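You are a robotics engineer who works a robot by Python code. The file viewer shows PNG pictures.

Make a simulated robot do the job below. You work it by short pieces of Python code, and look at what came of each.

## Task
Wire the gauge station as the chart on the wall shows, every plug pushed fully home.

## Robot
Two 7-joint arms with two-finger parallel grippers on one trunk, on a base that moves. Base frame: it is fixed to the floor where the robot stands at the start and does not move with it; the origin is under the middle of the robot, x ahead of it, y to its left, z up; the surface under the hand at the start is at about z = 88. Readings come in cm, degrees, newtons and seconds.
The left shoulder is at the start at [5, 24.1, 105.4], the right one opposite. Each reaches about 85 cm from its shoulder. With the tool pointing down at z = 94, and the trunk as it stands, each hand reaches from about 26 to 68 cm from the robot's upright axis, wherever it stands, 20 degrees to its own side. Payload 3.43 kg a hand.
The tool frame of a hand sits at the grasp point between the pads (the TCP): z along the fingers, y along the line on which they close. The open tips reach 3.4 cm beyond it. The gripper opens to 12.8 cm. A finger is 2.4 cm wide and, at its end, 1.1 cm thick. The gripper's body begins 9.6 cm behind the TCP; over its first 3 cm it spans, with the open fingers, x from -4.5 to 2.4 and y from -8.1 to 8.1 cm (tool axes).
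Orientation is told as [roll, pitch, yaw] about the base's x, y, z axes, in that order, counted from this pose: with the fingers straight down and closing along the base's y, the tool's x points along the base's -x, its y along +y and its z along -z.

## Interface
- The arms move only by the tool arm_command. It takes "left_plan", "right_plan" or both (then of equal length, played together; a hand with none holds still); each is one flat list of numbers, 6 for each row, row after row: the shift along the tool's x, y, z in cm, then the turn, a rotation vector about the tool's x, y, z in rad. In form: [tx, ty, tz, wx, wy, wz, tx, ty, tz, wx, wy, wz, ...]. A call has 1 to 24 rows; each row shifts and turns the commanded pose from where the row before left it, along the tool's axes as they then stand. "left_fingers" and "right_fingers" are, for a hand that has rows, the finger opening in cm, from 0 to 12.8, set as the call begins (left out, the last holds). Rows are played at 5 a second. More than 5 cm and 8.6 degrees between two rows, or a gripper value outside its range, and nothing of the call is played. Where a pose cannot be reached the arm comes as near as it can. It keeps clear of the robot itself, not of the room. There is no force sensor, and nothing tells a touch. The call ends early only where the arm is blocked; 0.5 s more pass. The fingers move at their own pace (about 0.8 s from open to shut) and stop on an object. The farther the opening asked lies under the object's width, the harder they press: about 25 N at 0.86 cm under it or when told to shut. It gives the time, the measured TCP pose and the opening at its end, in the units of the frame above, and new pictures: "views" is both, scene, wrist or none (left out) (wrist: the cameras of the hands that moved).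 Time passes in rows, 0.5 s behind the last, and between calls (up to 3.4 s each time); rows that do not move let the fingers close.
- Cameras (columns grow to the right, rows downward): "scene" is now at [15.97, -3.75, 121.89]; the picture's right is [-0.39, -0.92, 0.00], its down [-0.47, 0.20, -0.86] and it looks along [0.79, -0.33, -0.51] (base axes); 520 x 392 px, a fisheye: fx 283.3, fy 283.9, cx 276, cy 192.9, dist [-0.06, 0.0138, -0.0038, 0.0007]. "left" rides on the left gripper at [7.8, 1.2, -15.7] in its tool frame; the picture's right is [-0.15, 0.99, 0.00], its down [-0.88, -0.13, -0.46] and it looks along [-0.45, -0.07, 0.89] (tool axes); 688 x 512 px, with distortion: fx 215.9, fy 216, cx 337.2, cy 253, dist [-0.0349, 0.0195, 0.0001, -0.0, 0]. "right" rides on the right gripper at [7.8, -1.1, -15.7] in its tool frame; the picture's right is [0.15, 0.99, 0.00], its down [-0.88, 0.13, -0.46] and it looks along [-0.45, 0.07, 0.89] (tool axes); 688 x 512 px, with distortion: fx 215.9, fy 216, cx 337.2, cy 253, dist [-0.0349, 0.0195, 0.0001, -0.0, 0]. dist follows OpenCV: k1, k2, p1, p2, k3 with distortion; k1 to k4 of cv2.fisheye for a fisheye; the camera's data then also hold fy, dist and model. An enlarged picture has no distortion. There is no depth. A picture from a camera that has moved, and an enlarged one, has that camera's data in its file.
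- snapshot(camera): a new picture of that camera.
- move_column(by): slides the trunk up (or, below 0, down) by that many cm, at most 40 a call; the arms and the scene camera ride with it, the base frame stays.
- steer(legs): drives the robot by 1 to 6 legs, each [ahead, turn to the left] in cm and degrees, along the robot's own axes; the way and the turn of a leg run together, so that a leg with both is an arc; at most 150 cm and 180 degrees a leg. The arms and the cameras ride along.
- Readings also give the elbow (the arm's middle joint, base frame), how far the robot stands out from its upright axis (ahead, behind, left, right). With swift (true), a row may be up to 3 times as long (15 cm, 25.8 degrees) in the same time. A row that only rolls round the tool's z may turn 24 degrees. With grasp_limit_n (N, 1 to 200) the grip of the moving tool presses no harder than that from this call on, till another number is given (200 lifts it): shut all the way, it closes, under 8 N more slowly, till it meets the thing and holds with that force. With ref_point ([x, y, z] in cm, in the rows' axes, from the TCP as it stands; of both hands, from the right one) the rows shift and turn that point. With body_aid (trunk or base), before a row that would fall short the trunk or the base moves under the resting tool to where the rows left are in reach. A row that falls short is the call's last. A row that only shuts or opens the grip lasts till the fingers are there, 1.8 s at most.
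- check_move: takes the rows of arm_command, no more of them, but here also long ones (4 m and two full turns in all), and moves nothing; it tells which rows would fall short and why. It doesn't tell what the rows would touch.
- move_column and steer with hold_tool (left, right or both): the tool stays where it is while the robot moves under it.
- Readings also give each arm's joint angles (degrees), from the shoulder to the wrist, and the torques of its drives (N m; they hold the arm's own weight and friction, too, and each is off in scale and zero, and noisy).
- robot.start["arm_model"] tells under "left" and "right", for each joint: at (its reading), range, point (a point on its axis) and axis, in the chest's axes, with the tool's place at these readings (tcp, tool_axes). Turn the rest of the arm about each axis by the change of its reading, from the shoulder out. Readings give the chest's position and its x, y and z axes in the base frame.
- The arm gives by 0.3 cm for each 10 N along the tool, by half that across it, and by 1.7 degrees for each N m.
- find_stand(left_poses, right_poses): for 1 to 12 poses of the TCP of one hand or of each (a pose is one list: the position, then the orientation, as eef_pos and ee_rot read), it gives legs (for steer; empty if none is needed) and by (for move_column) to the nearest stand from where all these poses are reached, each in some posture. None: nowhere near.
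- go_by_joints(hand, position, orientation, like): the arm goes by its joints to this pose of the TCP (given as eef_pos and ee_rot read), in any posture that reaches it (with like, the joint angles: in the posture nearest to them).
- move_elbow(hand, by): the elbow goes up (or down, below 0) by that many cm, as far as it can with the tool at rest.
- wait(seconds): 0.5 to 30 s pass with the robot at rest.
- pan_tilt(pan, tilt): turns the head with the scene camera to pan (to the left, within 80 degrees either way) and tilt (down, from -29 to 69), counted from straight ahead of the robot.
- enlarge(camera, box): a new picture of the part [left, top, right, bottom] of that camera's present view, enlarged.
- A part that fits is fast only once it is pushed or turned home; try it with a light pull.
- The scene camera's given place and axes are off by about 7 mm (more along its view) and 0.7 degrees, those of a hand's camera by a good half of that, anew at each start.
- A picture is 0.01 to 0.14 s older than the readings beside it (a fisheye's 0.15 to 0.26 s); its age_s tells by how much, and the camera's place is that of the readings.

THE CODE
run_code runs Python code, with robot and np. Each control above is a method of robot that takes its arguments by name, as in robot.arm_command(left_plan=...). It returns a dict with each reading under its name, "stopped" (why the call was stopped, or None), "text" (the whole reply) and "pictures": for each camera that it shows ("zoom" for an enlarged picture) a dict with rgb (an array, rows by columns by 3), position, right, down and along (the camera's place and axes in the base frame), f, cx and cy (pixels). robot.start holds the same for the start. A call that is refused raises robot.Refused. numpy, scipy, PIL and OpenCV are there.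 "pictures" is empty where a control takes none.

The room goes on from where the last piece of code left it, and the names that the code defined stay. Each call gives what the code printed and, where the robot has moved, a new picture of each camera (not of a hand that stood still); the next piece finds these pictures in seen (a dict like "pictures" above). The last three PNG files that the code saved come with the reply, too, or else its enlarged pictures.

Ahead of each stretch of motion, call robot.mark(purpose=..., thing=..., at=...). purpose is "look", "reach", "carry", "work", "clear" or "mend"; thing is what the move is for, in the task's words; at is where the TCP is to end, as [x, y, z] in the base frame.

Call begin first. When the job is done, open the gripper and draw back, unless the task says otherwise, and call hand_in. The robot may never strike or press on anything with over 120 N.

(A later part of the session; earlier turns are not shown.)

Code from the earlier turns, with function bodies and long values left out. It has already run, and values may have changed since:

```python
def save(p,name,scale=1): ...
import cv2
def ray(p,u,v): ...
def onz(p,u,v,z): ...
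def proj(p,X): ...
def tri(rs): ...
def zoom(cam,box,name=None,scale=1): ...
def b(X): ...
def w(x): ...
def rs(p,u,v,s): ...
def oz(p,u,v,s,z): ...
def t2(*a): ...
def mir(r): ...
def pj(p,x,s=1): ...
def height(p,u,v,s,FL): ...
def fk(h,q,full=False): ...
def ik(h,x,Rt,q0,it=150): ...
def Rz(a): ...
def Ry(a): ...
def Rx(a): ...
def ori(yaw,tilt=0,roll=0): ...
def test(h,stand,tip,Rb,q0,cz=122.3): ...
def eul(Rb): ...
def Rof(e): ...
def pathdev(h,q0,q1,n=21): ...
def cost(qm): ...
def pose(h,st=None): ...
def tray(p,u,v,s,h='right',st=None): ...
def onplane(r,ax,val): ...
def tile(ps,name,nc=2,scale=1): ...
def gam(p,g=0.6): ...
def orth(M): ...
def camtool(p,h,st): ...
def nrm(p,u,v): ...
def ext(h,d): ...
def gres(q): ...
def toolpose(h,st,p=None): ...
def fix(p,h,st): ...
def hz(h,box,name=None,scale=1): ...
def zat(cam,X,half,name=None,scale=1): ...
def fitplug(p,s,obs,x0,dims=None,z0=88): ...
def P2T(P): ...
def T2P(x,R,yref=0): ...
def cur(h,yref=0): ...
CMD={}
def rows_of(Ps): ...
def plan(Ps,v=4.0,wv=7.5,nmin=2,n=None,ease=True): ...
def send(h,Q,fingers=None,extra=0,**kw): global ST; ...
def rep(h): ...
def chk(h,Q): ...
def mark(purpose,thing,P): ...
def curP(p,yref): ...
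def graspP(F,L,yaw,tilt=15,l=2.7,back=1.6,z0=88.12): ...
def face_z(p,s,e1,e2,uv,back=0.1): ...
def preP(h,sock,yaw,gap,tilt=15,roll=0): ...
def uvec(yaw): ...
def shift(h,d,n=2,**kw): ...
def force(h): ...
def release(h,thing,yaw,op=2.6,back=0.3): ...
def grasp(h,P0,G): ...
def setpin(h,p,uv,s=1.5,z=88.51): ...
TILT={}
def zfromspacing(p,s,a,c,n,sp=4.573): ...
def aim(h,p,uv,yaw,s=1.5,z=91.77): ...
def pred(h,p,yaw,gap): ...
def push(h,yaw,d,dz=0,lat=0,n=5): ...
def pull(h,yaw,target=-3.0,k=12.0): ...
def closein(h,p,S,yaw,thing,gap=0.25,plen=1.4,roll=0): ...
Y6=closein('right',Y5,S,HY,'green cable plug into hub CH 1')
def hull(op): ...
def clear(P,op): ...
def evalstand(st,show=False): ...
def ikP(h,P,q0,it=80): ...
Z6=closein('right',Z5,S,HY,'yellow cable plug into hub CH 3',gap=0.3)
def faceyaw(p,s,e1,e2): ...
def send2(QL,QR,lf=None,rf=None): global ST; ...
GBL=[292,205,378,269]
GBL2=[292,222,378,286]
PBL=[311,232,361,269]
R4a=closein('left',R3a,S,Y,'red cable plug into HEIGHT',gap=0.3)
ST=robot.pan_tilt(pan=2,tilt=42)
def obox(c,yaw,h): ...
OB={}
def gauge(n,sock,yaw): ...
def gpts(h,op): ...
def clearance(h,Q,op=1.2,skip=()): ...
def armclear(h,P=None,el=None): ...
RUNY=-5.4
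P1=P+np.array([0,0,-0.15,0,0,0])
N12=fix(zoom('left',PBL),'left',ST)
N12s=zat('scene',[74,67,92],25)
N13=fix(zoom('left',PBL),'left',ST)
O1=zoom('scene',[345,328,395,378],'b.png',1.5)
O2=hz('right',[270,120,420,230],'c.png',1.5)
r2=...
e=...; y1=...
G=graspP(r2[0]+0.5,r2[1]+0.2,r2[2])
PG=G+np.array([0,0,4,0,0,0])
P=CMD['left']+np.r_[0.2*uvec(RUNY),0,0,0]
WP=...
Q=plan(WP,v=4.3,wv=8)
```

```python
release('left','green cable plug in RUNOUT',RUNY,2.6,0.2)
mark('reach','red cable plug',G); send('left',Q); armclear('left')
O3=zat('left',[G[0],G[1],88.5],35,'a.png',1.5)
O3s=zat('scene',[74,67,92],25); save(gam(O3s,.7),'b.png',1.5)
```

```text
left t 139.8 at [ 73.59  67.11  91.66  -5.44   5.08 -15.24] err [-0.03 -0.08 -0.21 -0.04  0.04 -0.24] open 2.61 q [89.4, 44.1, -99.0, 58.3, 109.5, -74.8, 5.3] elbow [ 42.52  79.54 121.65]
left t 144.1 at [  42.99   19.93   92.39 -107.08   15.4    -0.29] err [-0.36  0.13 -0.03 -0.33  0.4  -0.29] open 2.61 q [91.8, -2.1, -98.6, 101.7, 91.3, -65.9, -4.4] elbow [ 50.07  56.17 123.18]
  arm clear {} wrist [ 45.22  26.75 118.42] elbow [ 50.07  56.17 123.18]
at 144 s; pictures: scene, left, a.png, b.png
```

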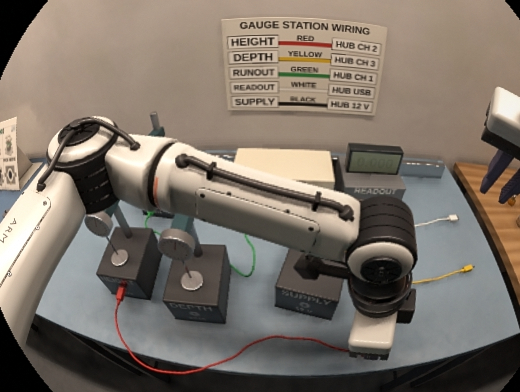

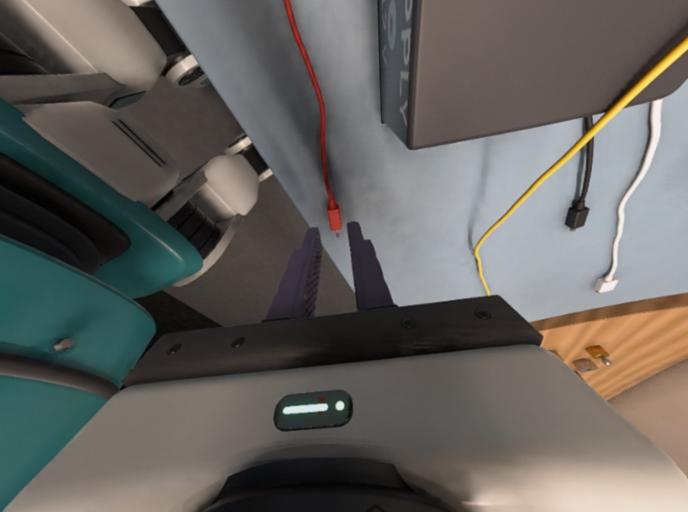

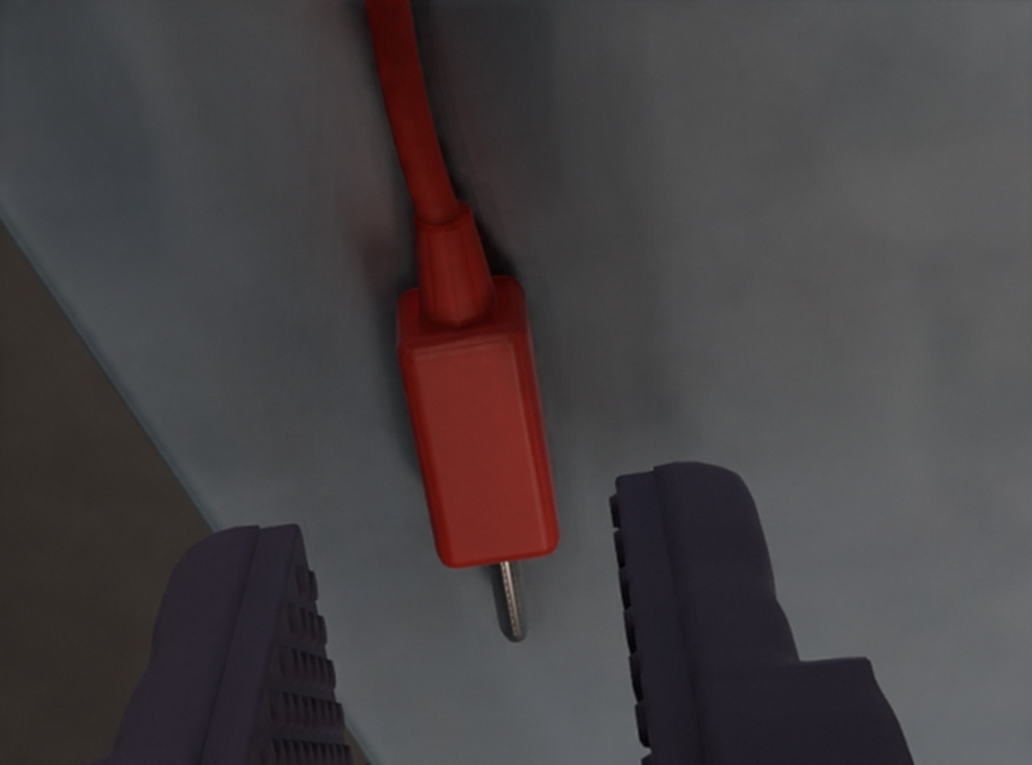

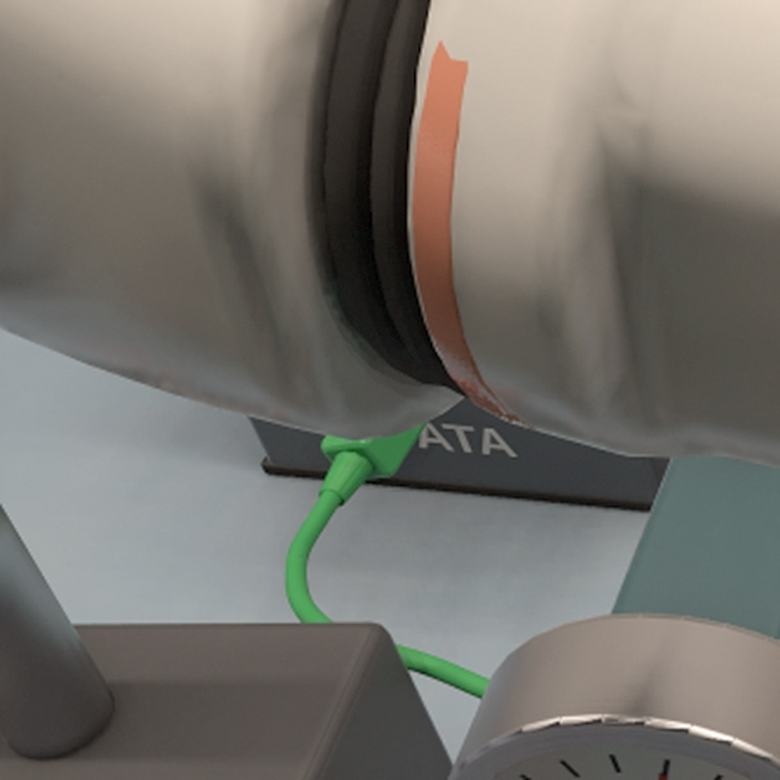

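```python
ob=[(1,-1,1,(442,570)),(1,1,1,(560,552)),(-1,-1,1,(399,343)),(-1,1,1,(526,326)),(-1,-1,0,(399,291)),(-1,1,0,(521,273)),('pin',(514,636)),('rel',(444,213))]
q,e=fitplug(O3,1.5,ob,[43,19.6,-107,2.7,1.2,1,1.4]); print(q,e)
P0=curP(O3,-90); G=graspP(q[0],q[1],q[2],l=q[3]); print(P0,G)
if e<5 and abs(q[2]+107)<4:
    grasp('left',P0,G); armclear('left')
    O4=fix(zoom('left',GBL),'left',ST); save(gam(O4,.7),'a.png',1.5); print(curP(O4,-90))
```

```text
[  42.84   19.47 -107.8     2.71    1.22    0.98    1.38] 1.6
[  42.93   20.     92.4  -107.03   15.29   -0.2 ] [  42.91   19.7    88.42 -107.8    15.      0.  ]
left t 145.3 at [  42.95   19.58   88.59 -107.5    15.1     0.39] err [ 0.03 -0.13  0.17  0.3   0.1   0.39] open 2.61 q [87.8, -3.4, -102.6, 99.9, 86.6, -63.0, -4.6] elbow [ 49.93  55.45 120.42]
left t 146.0 at [  42.95   19.57   88.6  -108.02   15.2     0.29] err [ 0.04 -0.13  0.18 -0.23  0.2   0.29] open 1.18 q [87.8, -3.4, -102.5, 99.7, 86.8, -63.1, -5.3] elbow [ 49.93  55.45 120.42]
  arm clear {'depcol': np.float64(5.9), 'depdial': np.float64(5.6)} wrist [ 45.02  26.34 114.65] elbow [ 49.93  55.45 120.42]
[  42.91   19.65   88.51 -107.94   15.09    0.32]
at 146 s; pictures: scene, left, a.png
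```

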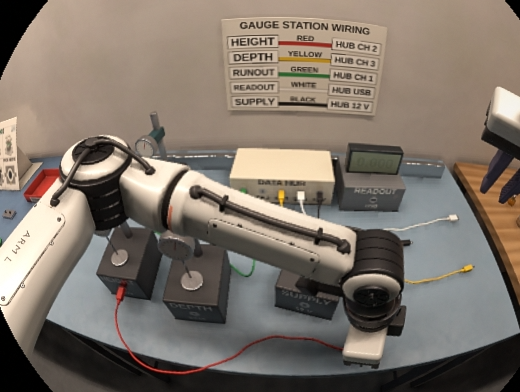

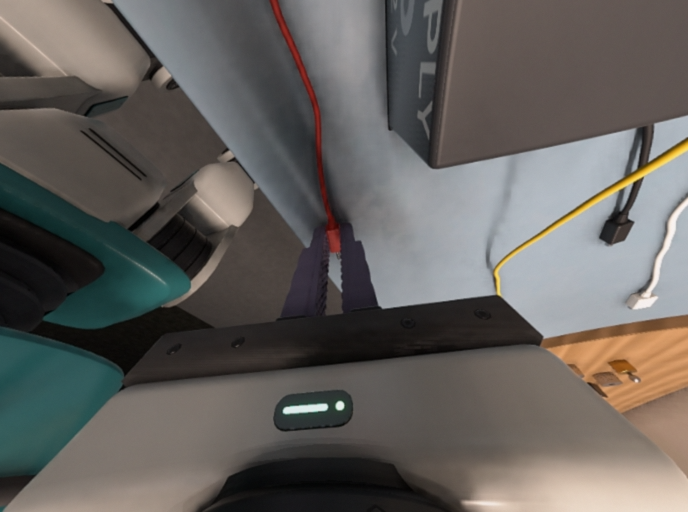

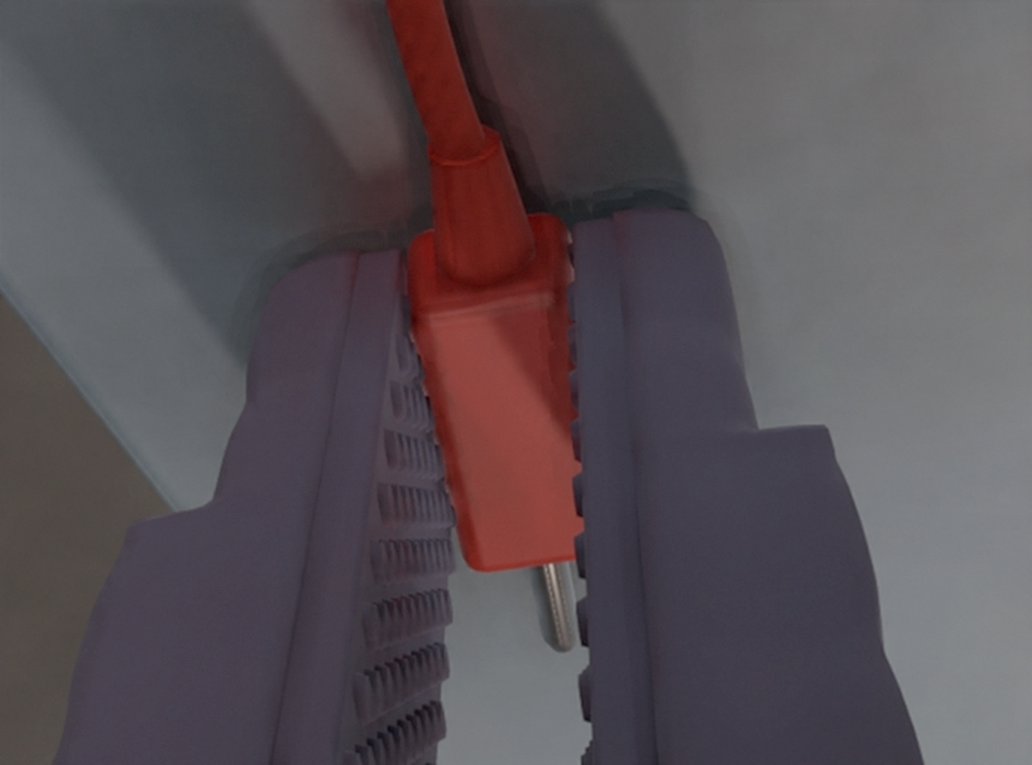

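```python
setpin('left',O4,(563,647))
P0=curP(O4,-90); HY=-1.0; P1=preP('left',[81.7,40.8,91.8],HY,1.1,TILT['left']); print(P1)
WP=[P0,[43.2,20.5,93,-103,14,0],[44.5,33,99.5,-70,7,0],[45.5,47,102.5,-35,0,0],[48.5,57.5,103,-8,-3,0],[56,59.5,103,0,0,0]]
Q=plan(WP,v=3.8,wv=8); chk('left',Q); clearance('left',Q)
WP2=[WP[-1],[67,59,103,0,6,0],[72,53,103,-1,11,0],[75,43,100,-1,15,0],[77,40.9,96,-1,15,0],P1]
Q2=plan(WP2,v=3.2); clearance('left',Q2)
q=np.array(ST['left_joint angles'])
for P in list(Q[::3])+list(Q2[::3]):
    q,e,mg,el=ikP('left',P,q); print(P,np.round(q),round(e,1),round(mg),np.round(el))
```

```text
pin in tool [-2.95 -0.02  4.2 ] tilt 15.093724884687438
[77.54 40.89 91.8  -1.   15.09  0.  ]
17 rows: every row is in reach
  clear depdial (2.2, [51.0, 59.0, 103.0, -4.0, -2.0, 0.0])
  clear heidial (3.3, [56.0, 60.0, 103.0, 0.0, 0.0, 0.0])
  clear hub (3.0, [78.0, 41.0, 92.0, -1.0, 15.0, 0.0])
  clear depdial (3.1, [56.0, 60.0, 103.0, 0.0, 0.0, 0.0])
  clear heidial (3.2, [57.0, 59.0, 103.0, 0.0, 0.0, 0.0])
[  42.91   19.65   88.51 -107.94   15.09    0.32] [ 80.  -2. -96. 100.  81. -71.  -6.] 0.0 21 [ 49.  56. 117.]
[ 43.64  23.58  95.95 -93.32  11.91   0.  ] [ 93.   3. -92. 109.  89. -76.  13.] 0.0 26 [ 50.  59. 124.]
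[ 44.47  32.7   99.41 -70.76   7.16   0.  ] [103.  15. -93. 121.  97. -78.  34.] 0.0 23 [ 49.  65. 129.]
[ 45.04  41.71 101.76 -48.22   2.32   0.  ] [110.  29. -95. 127. 105. -82.  48.] 0.0 17 [ 45.  72. 132.]
[ 46.07  50.87 102.74 -25.45  -1.32   0.  ] [114.  46. -99. 129. 109. -87.  55.] 0.0 15 [ 40.  80. 131.]
[ 50.84  58.65 103.    -3.94  -2.34   0.  ] [ 113.   57. -102.  120.  107.  -92.   58.] 0.0 23 [ 36.  84. 129.]
[ 56.   59.5 103.    0.    0.    0. ] [ 111.   54. -102.  111.  104.  -91.   55.] 0.0 24 [ 37.  83. 129.]
[ 63.86  59.28 103.     0.     3.87   0.  ] [ 108.   47. -100.   96.   99.  -89.   48.] 0.0 26 [ 41.  80. 129.]
[ 71.13  54.72 103.    -0.86   9.98   0.  ] [104.  35. -97.  84.  94. -85.  46.] 0.0 30 [ 45.  75. 128.]
[ 73.88  46.3  101.66  -1.    14.17   0.  ] [100.  23. -96.  77.  88. -82.  53.] 0.0 33 [ 48.  69. 127.]
[77.01 40.9  95.95 -1.   15.    0.  ] [ 92.  11. -93.  63.  81. -79.  52.] 0.0 34 [ 50.  63. 123.]
at 146 s; pictures: scene
```

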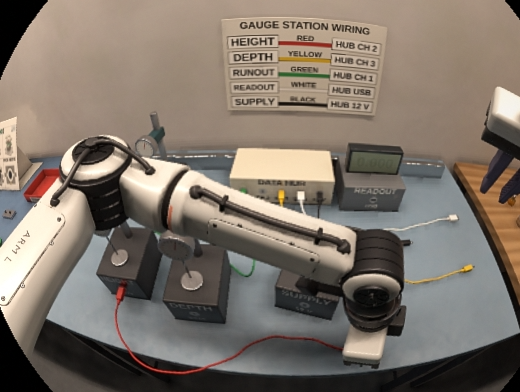

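```python
WP[4]=[48,58.3,103,-8,-3,0]
Q=plan(WP,v=3.8,wv=8); clearance('left',Q)
mark('carry','red cable plug to hub CH 2',P1); send('left',Q); armclear('left')
S6=robot.snapshot(camera='scene')['pictures']['scene']; save(S6,'a.png',2)
```

```text
clear depdial (2.7, [51.0, 59.0, 103.0, -4.0, -2.0, 0.0])
  clear heidial (3.3, [55.0, 59.0, 103.0, -0.0, -0.0, 0.0])
left t 149.9 at [ 55.83  59.61 102.98   0.2   -0.1    0.3 ] err [-0.17  0.11 -0.02  0.2  -0.1   0.3 ] open 1.18 q [112.2, 54.0, -102.7, 111.3, 103.9, -90.5, 55.3] elbow [ 37.22  82.94 129.26]
  arm clear {} wrist [ 55.88  59.47 129.98] elbow [ 37.22  82.94 129.26]
at 150 s; pictures: scene, left, a.png
```

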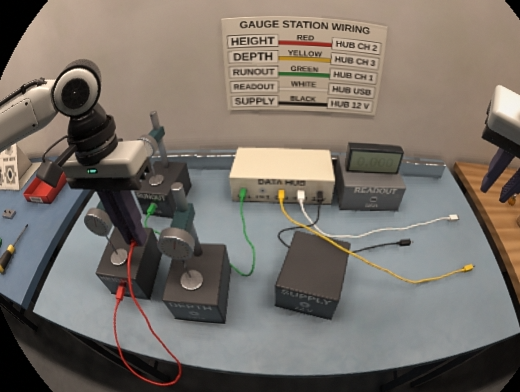

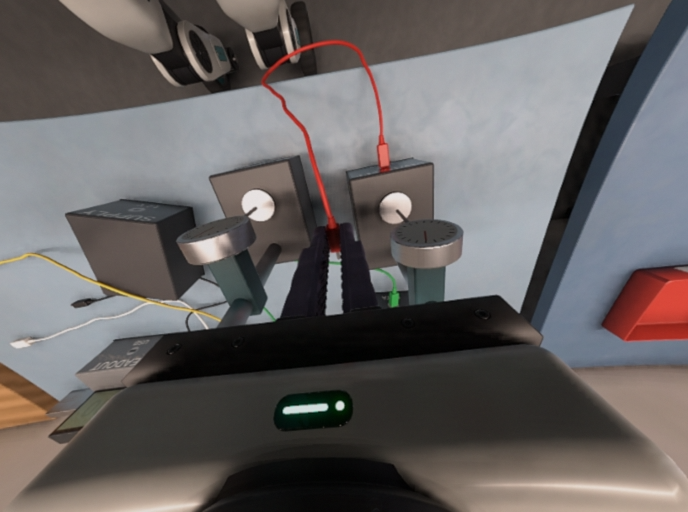

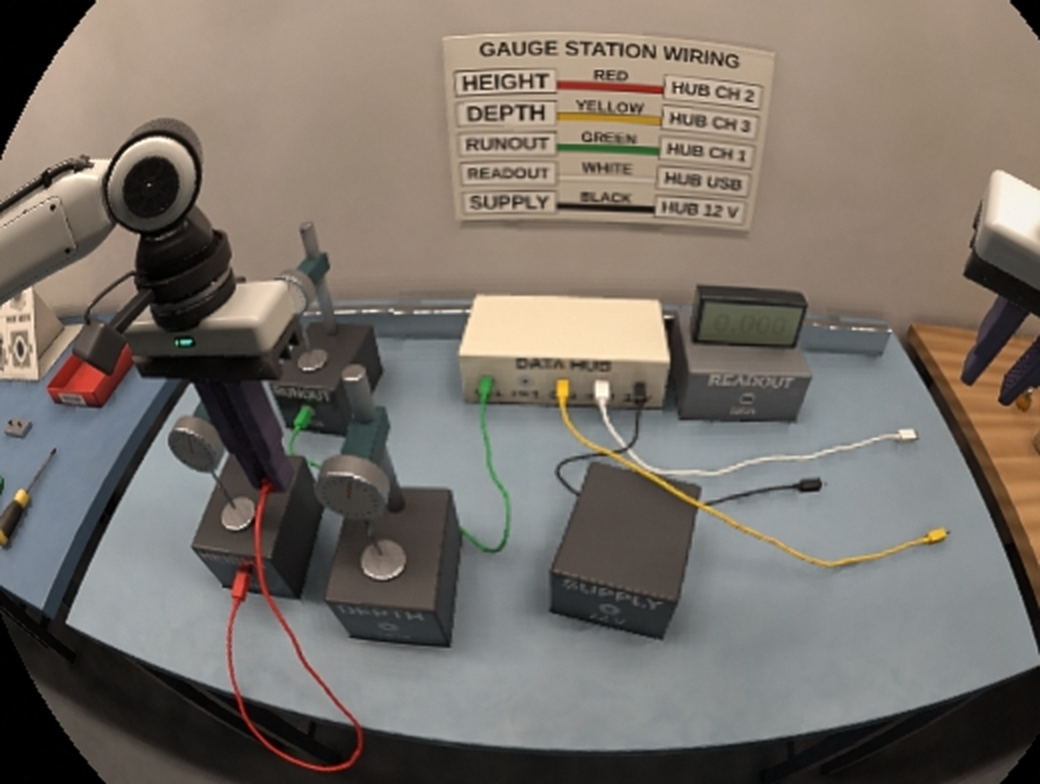

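```python
WP2=[CMD['left'],[65,59,101.5,0,3,0],[71.5,56.5,99.5,-1,6,0],[74,48,98.5,-1,10,0],[76,41.8,96.8,-1,14,0],P1]
Q2=plan(WP2,v=3.0); chk('left',Q2); clearance('left',Q2)
send('left',Q2); armclear('left')
O5=fix(zoom('left',GBL2),'left',ST); save(gam(O5,.7),'a.png',1.5)
O5w=hz('left',[235,205,445,310],'b.png',2)
S6=robot.snapshot(camera='scene')['pictures']['scene']; save(S6,'c.png',2)
```

```text
14 rows: every row is in reach
  clear depcol (2.8, [75.0, 46.0, 98.0, -1.0, 11.0, 0.0])
  clear hub (3.0, [78.0, 41.0, 92.0, -1.0, 15.0, 0.0])
  clear depdial (3.1, [56.0, 60.0, 103.0, 0.0, -0.0, 0.0])
  clear heidial (3.2, [57.0, 59.0, 103.0, 0.0, 0.0, 0.0])
left t 153.3 at [77.72 41.13 91.81 -0.9  15.1   0.39] err [0.17 0.24 0.01 0.1  0.01 0.39] open 1.18 q [93.5, 8.6, -105.9, 60.1, 88.6, -69.0, 51.8] elbow [ 49.85  62.03 123.29]
  arm clear {'depcol': np.float64(4.7)} wrist [ 70.68  41.06 117.87] elbow [ 49.85  62.03 123.29]
at 153 s; pictures: scene, left, a.png, b.png, c.png
```

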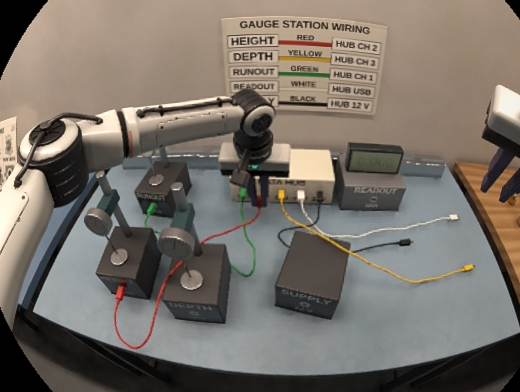

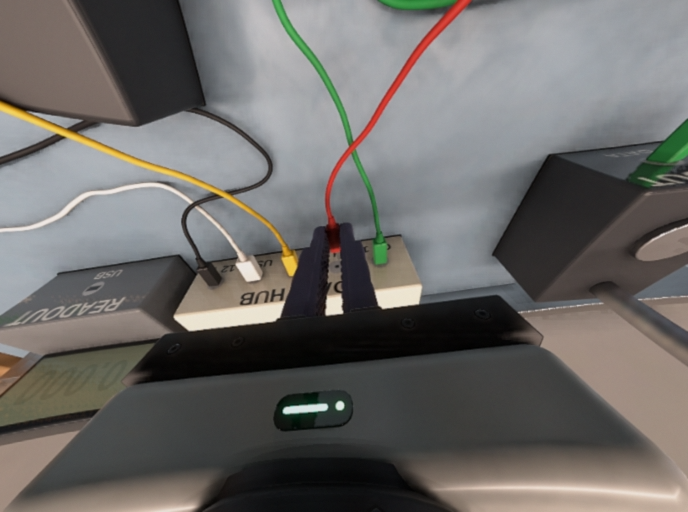

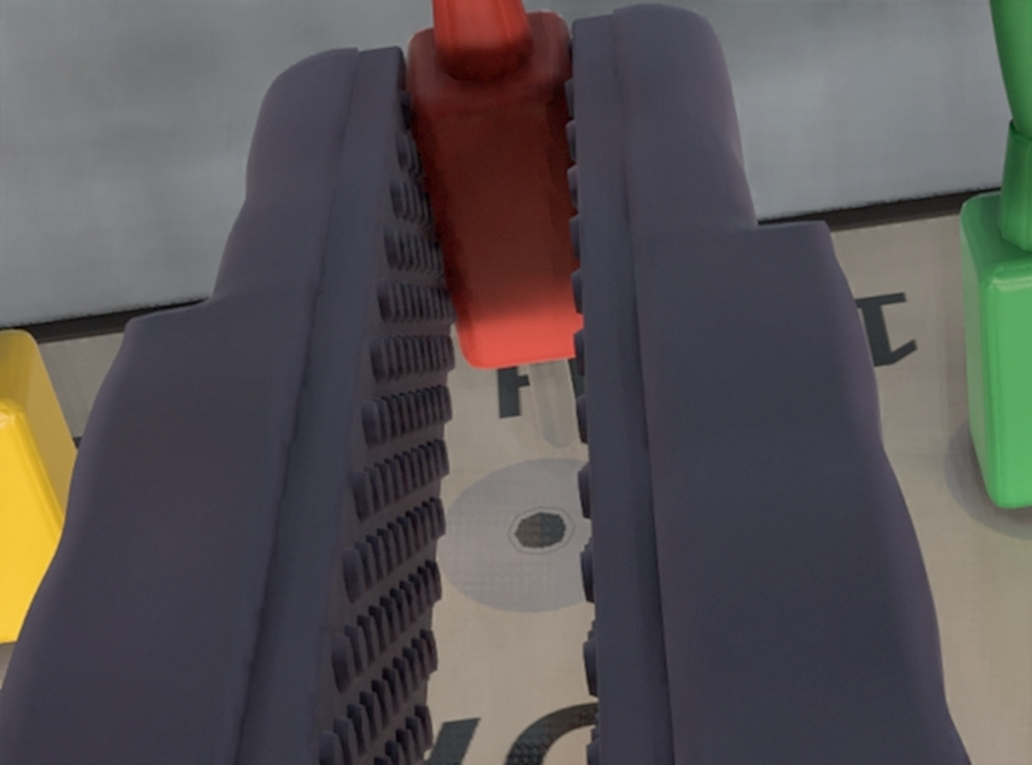

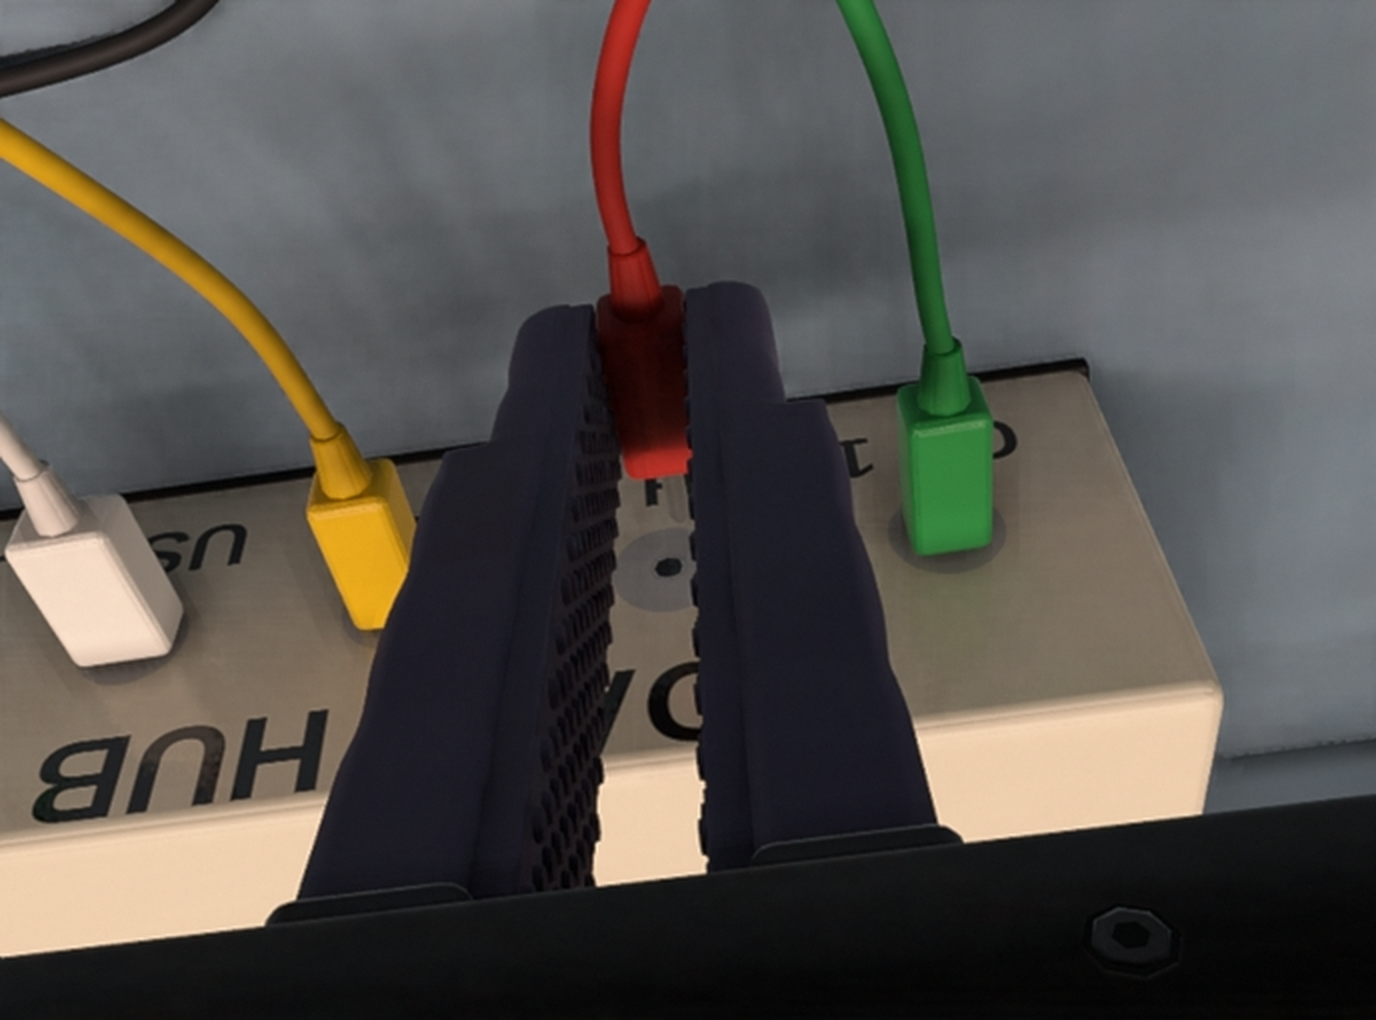

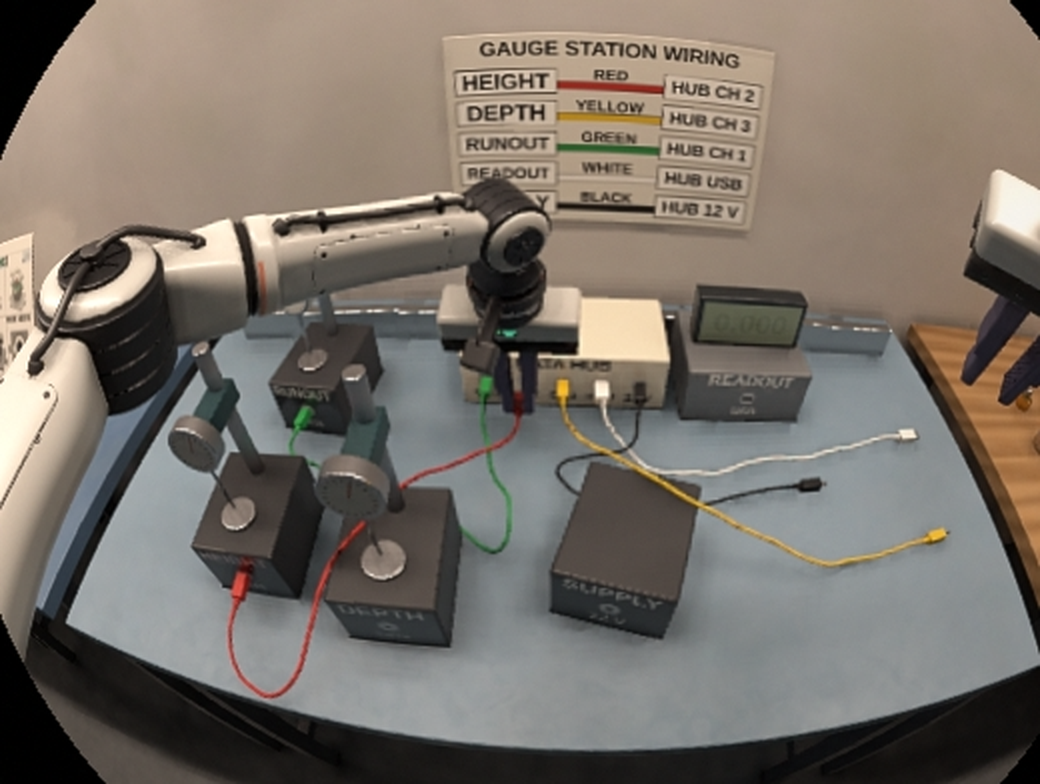

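```python
print(face_z(O5w,2,(0,509),(1086,358),(668,567)),faceyaw(O5w,2,(0,509),(1086,358)))
S=aim('left',O5,(541,530),HY,z=91.77)
O6=closein('left',O5,S,HY,'red cable plug into hub CH 2',gap=0.25)
```

```text
[81.73 40.59 91.76] -1.2805320872851251
socket [81.72 40.61 91.77] pin [80.66 40.97 91.81] gap 1.06 lat -0.34 dz -0.04 pose [77.6  41.03 91.82 -0.77 14.99  0.41]
left t 154.1 at [78.49 40.66 91.78 -0.75 15.   -0.19] err [ 0.07 -0.03  0.01  0.25 -0.09 -0.19] open 1.18 q [92.6, 7.1, -105.2, 56.3, 89.1, -68.9, 49.6] elbow [ 50.01  61.13 123.01]
pin px [[576.38 560.5 ]] arrives [[583.04 595.55]]
pose [78.46 40.7  91.72 -0.7  14.94 -0.1 ] target [78.41 40.68 91.77 -1.   15.09  0.  ]
at 154 s; pictures: scene, left, a.png
```

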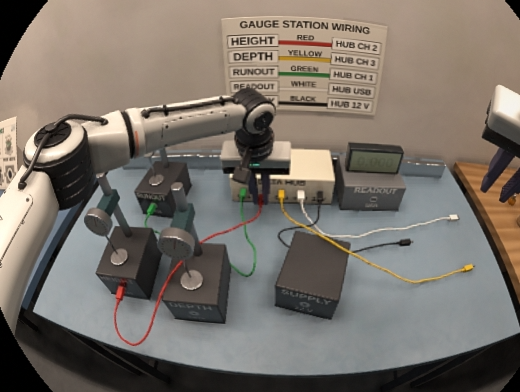

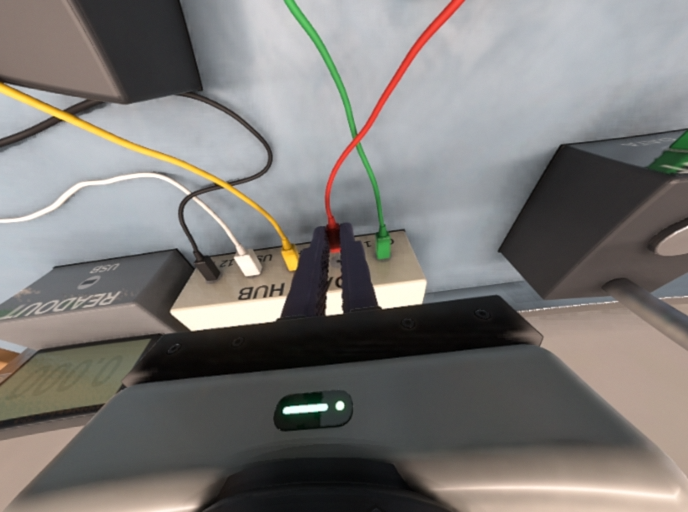

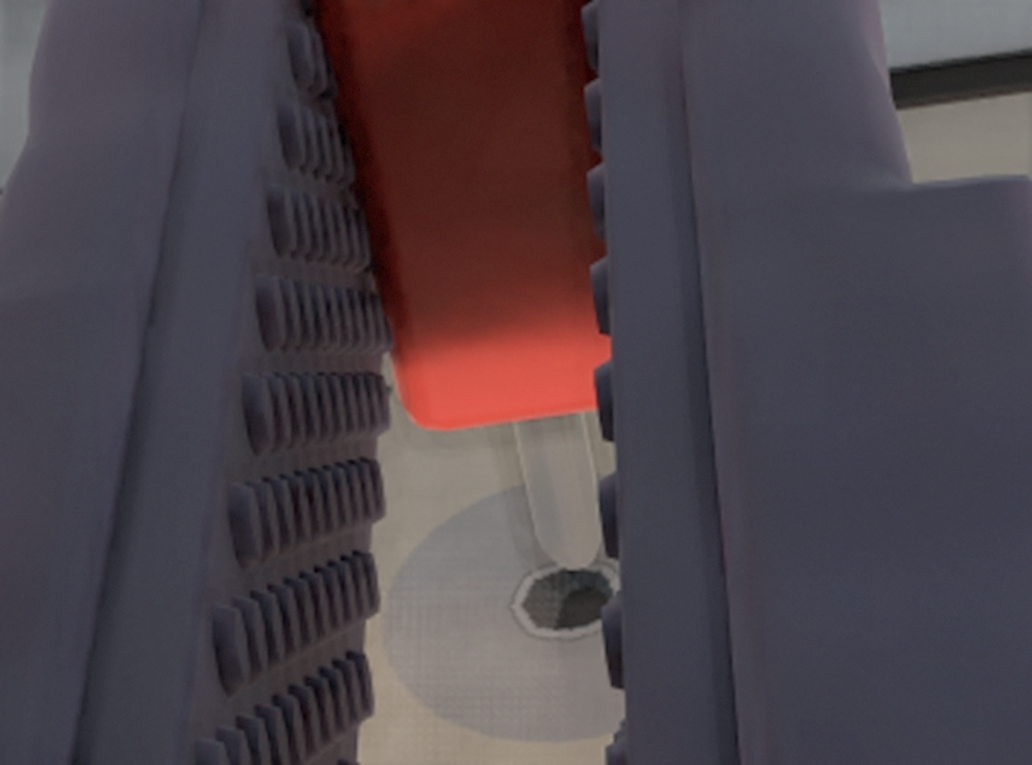

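```python
def crop(p,c,half,s=1.5,up=8):
    u,v=c[0]/s,c[1]/s; im=p['rgb'][int(v-half):int(v+half),int(u-half):int(u+half)].astype(float)
    lo,hi=np.percentile(im,1),np.percentile(im,99); im=np.clip((im-lo)/(hi-lo),0,1)**0.6*255
    print('origin',int(u-half)*s,int(v-half)*s,'px per unit',up/s)
    return cv2.resize(im.astype(np.uint8),None,fx=up,fy=up,interpolation=cv2.INTER_CUBIC)
tile([crop(O6,(567,590),48,up=7),crop(Y6,(500,610),48,up=7),crop(Z6,(515,615),48,up=7),crop(R4a,(580,590),48,up=7)],'a.png',2)
```

```text
origin 495.0 517.5 px per unit 4.666666666666667
origin 427.5 537.0 px per unit 4.666666666666667
origin 442.5 543.0 px per unit 4.666666666666667
origin 507.0 517.5 px per unit 4.666666666666667
at 154 s; pictures: a.png
```

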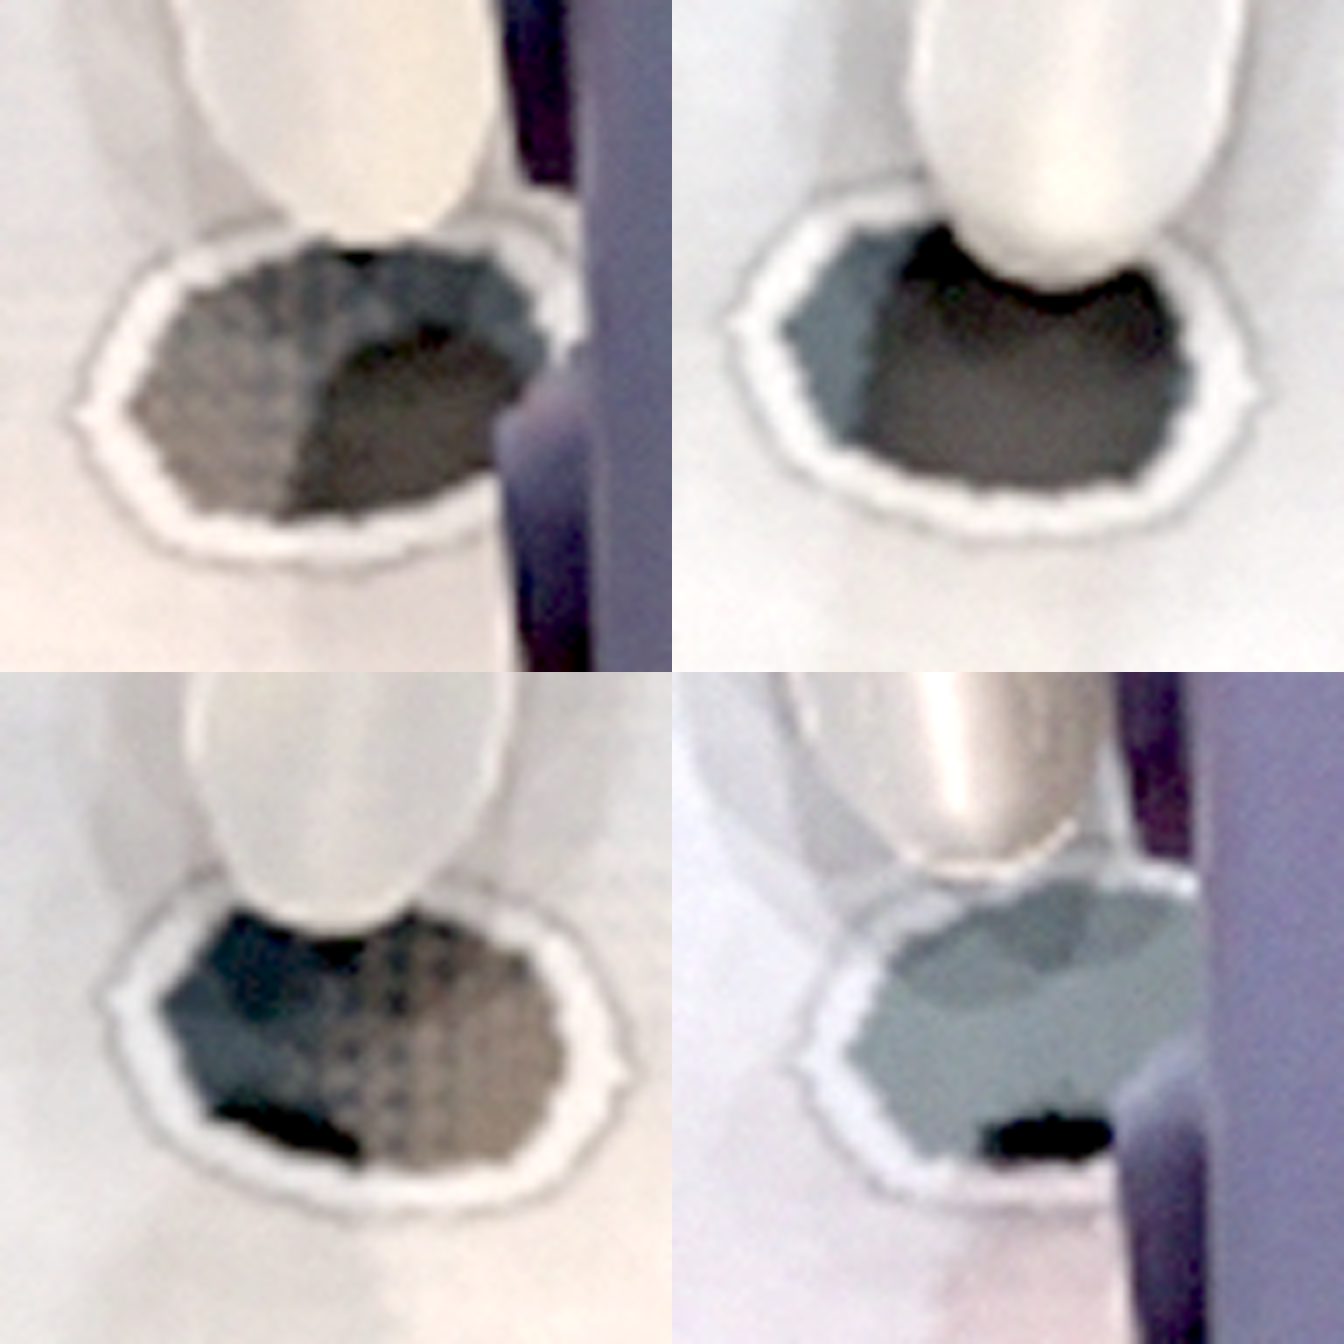

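```python
shift('left',np.array([0,-0.07,0.18]),1)
O7=fix(zoom('left',PBL),'left',ST); save(crop(O7,(575,580),55,up=7),'a.png')
```

```text
left t 154.9 at [78.48 40.69 91.71 -0.75 15.   -0.19] err [ 0.07  0.08 -0.24  0.25 -0.09 -0.19] open 1.18 q [92.7, 7.1, -105.2, 56.3, 89.1, -69.0, 49.6] elbow [ 49.72  61.09 122.98]
origin 492.0 496.5 px per unit 4.666666666666667
at 155 s; pictures: scene, a.png
```

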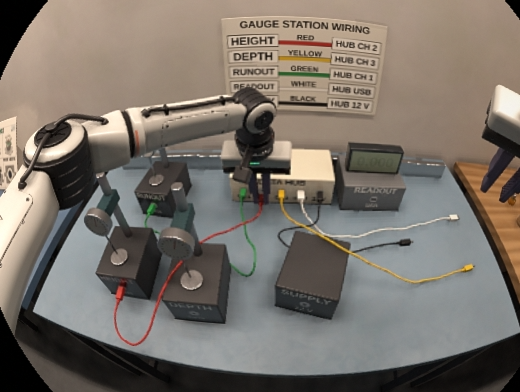

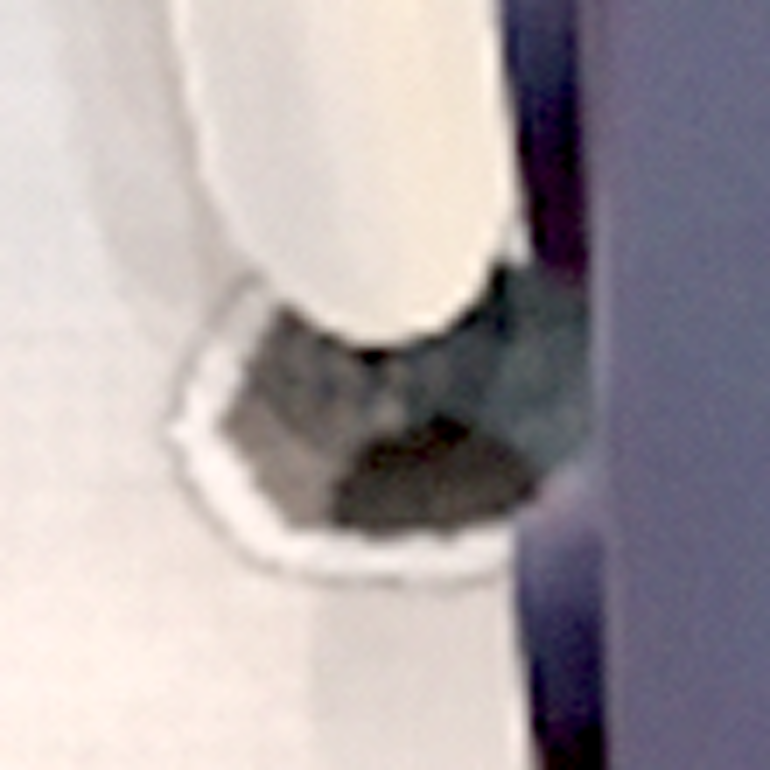

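```python
mark('work','red cable plug into hub CH2',CMD['left']+np.r_[2.3*uvec(HY),0,0,0])
print('force before',force('left'))
push('left',HY,2.3,dz=0.03)
z=fix(zoom('left',PBL),'left',ST); save(gam(z,.7),'a.png',1.5)
```

```text
force before [ 0.89 -0.05  0.24]
left t 156.5 at [80.   40.54 91.86 -0.88 13.9   0.1 ] err [-0.71 -0.03 -0.12  0.12 -1.19  0.1 ] open 1.18 q [91.0, 2.7, -103.6, 45.6, 90.8, -70.8, 42.8] elbow [ 50.08  58.85 122.3 ]
force [12.82 -2.46  3.17]
at 156 s; pictures: scene, left, a.png
```

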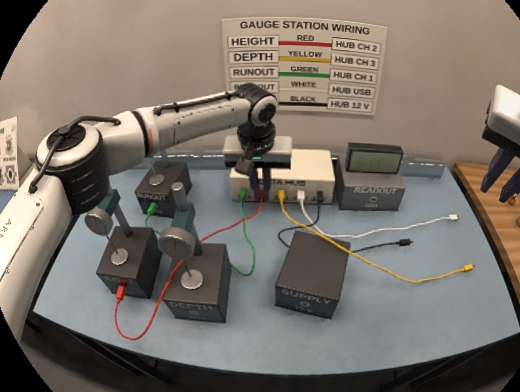

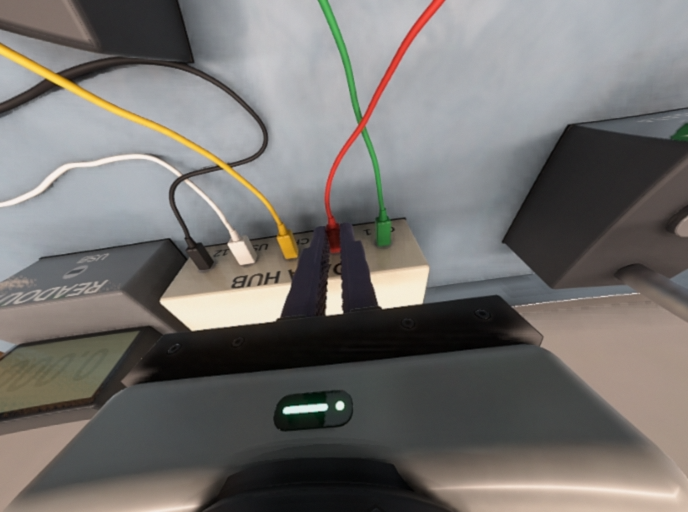

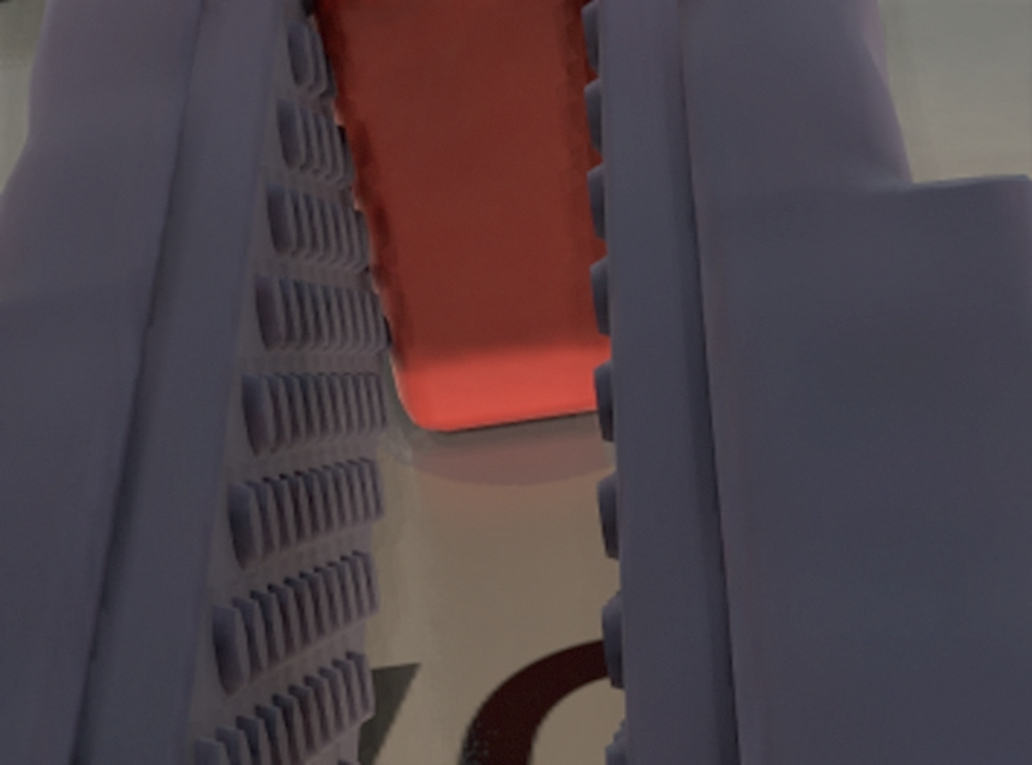

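```python
pull('left',HY,target=-3,k=16)
z=fix(zoom('left',PBL),'left',ST); save(gam(z,.7),'a.png',1.5)
```

```text
left t 157.1 at [80.   40.57 91.72 -0.85 15.1  -0.19] err [ 0.28 -0.02 -0.26  0.15  0.01 -0.19] open 1.18 q [92.3, 4.6, -105.6, 50.3, 90.8, -68.5, 45.9] elbow [ 50.2   59.9  122.93]
force [-3.3   0.38 -0.91]
at 157 s; pictures: scene, a.png
```

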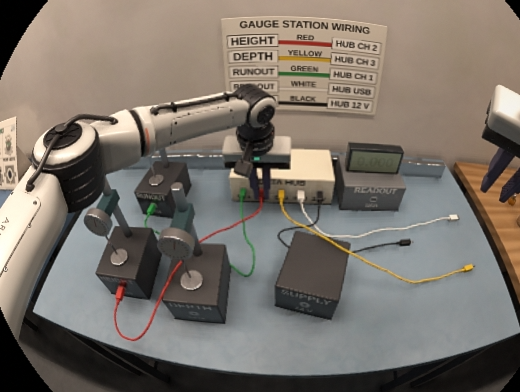

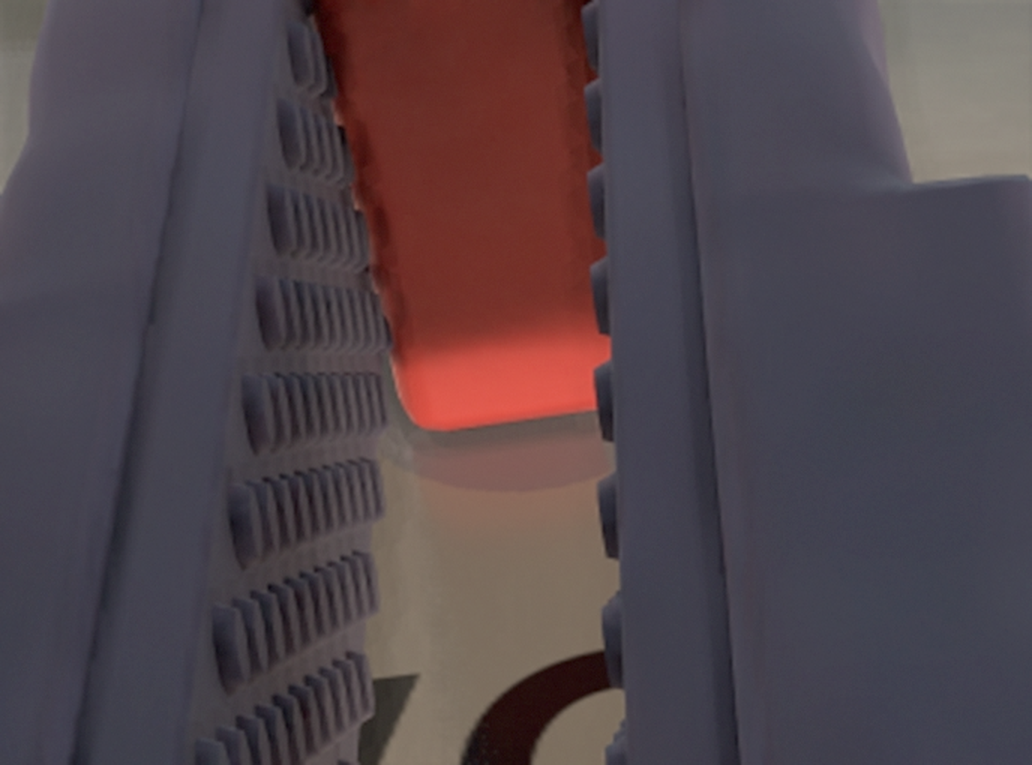

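```python
release('left','red cable plug',HY,2.5,0.25)
print(OB.keys())
for n,(c,Ro,hh) in OB.items(): print(n,c,hh,np.degrees(np.arctan2(Ro[1,0],Ro[0,0])))
zy=zat('scene',[59.8,-9.05,88.5],20,'a.png',1.5)
zk=zat('scene',[68,5,88.5],20,'b.png',1.5)
zw=zat('scene',[76.3,-10.5,88.5],20,'c.png',1.5)
```

```text
left t 157.9 at [79.96 40.62 91.87 -0.75 15.4  -0.19] err [-0.02  0.04 -0.11  0.25  0.31 -0.19] open 2.51 q [92.3, 4.5, -105.5, 50.1, 90.8, -68.7, 45.7] elbow [ 49.86  59.72 122.84]
dict_keys(['heibox', 'heicol', 'heiclamp', 'heidial', 'heirod', 'depbox', 'depcol', 'depclamp', 'depdial', 'deprod', 'runbox', 'runcol', 'runclamp', 'rundial', 'runrod', 'hub', 'sup', 'ro', 'disp'])
heibox [58.29 67.1  91.75] [6.5 4.9 3.8] 2.7
heicol [ 62.66  68.01 103.4 ] [1.  1.1 8. ] 2.7
heiclamp [ 60.86  67.92 105.4 ] [3.4 1.4 1.4] 2.7
heidial [ 56.66  67.73 105.4 ] [1.2 2.8 2.7] 2.7
heirod [ 57.06  67.74 100.  ] [0.3 0.4 5. ] 2.7
depbox [55.4  50.81 91.75] [6.5 4.9 3.8] 1.8999999999999995
depcol [ 59.77  51.66 103.4 ] [1.  1.1 8. ] 1.8999999999999995
depclamp [ 57.97  51.6  105.4 ] [3.4 1.4 1.4] 1.8999999999999995
depdial [ 53.77  51.46 105.4 ] [1.2 2.8 2.7] 1.8999999999999995
deprod [ 54.17  51.47 100.  ] [0.3 0.4 5. ] 1.8999999999999995
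runbox [81.97 66.68 91.75] [6.5 4.9 3.8] -5.6
runcol [ 86.42  66.94 103.4 ] [1.  1.1 8. ] -5.6
runclamp [ 84.63  67.12 105.4 ] [3.4 1.4 1.4] -5.6
rundial [ 80.45  67.53 105.4 ] [1.2 2.8 2.7] -5.6
runrod [ 80.84  67.49 100.  ] [0.3 0.4 5. ] -5.6
hub [87.5  36.1  91.75] [ 5.9 12.3  3.8] -1.0
sup [58.5  29.8  91.75] [6.4 5.3 3.8] -13.000000000000002
ro [85.   13.8  91.75] [5.5 8.  3.8] 0.0
disp [85.5 13.8 99. ] [1.5 7.3 4. ] 0.0
at 158 s; pictures: scene, left, a.png, b.png, c.png
```

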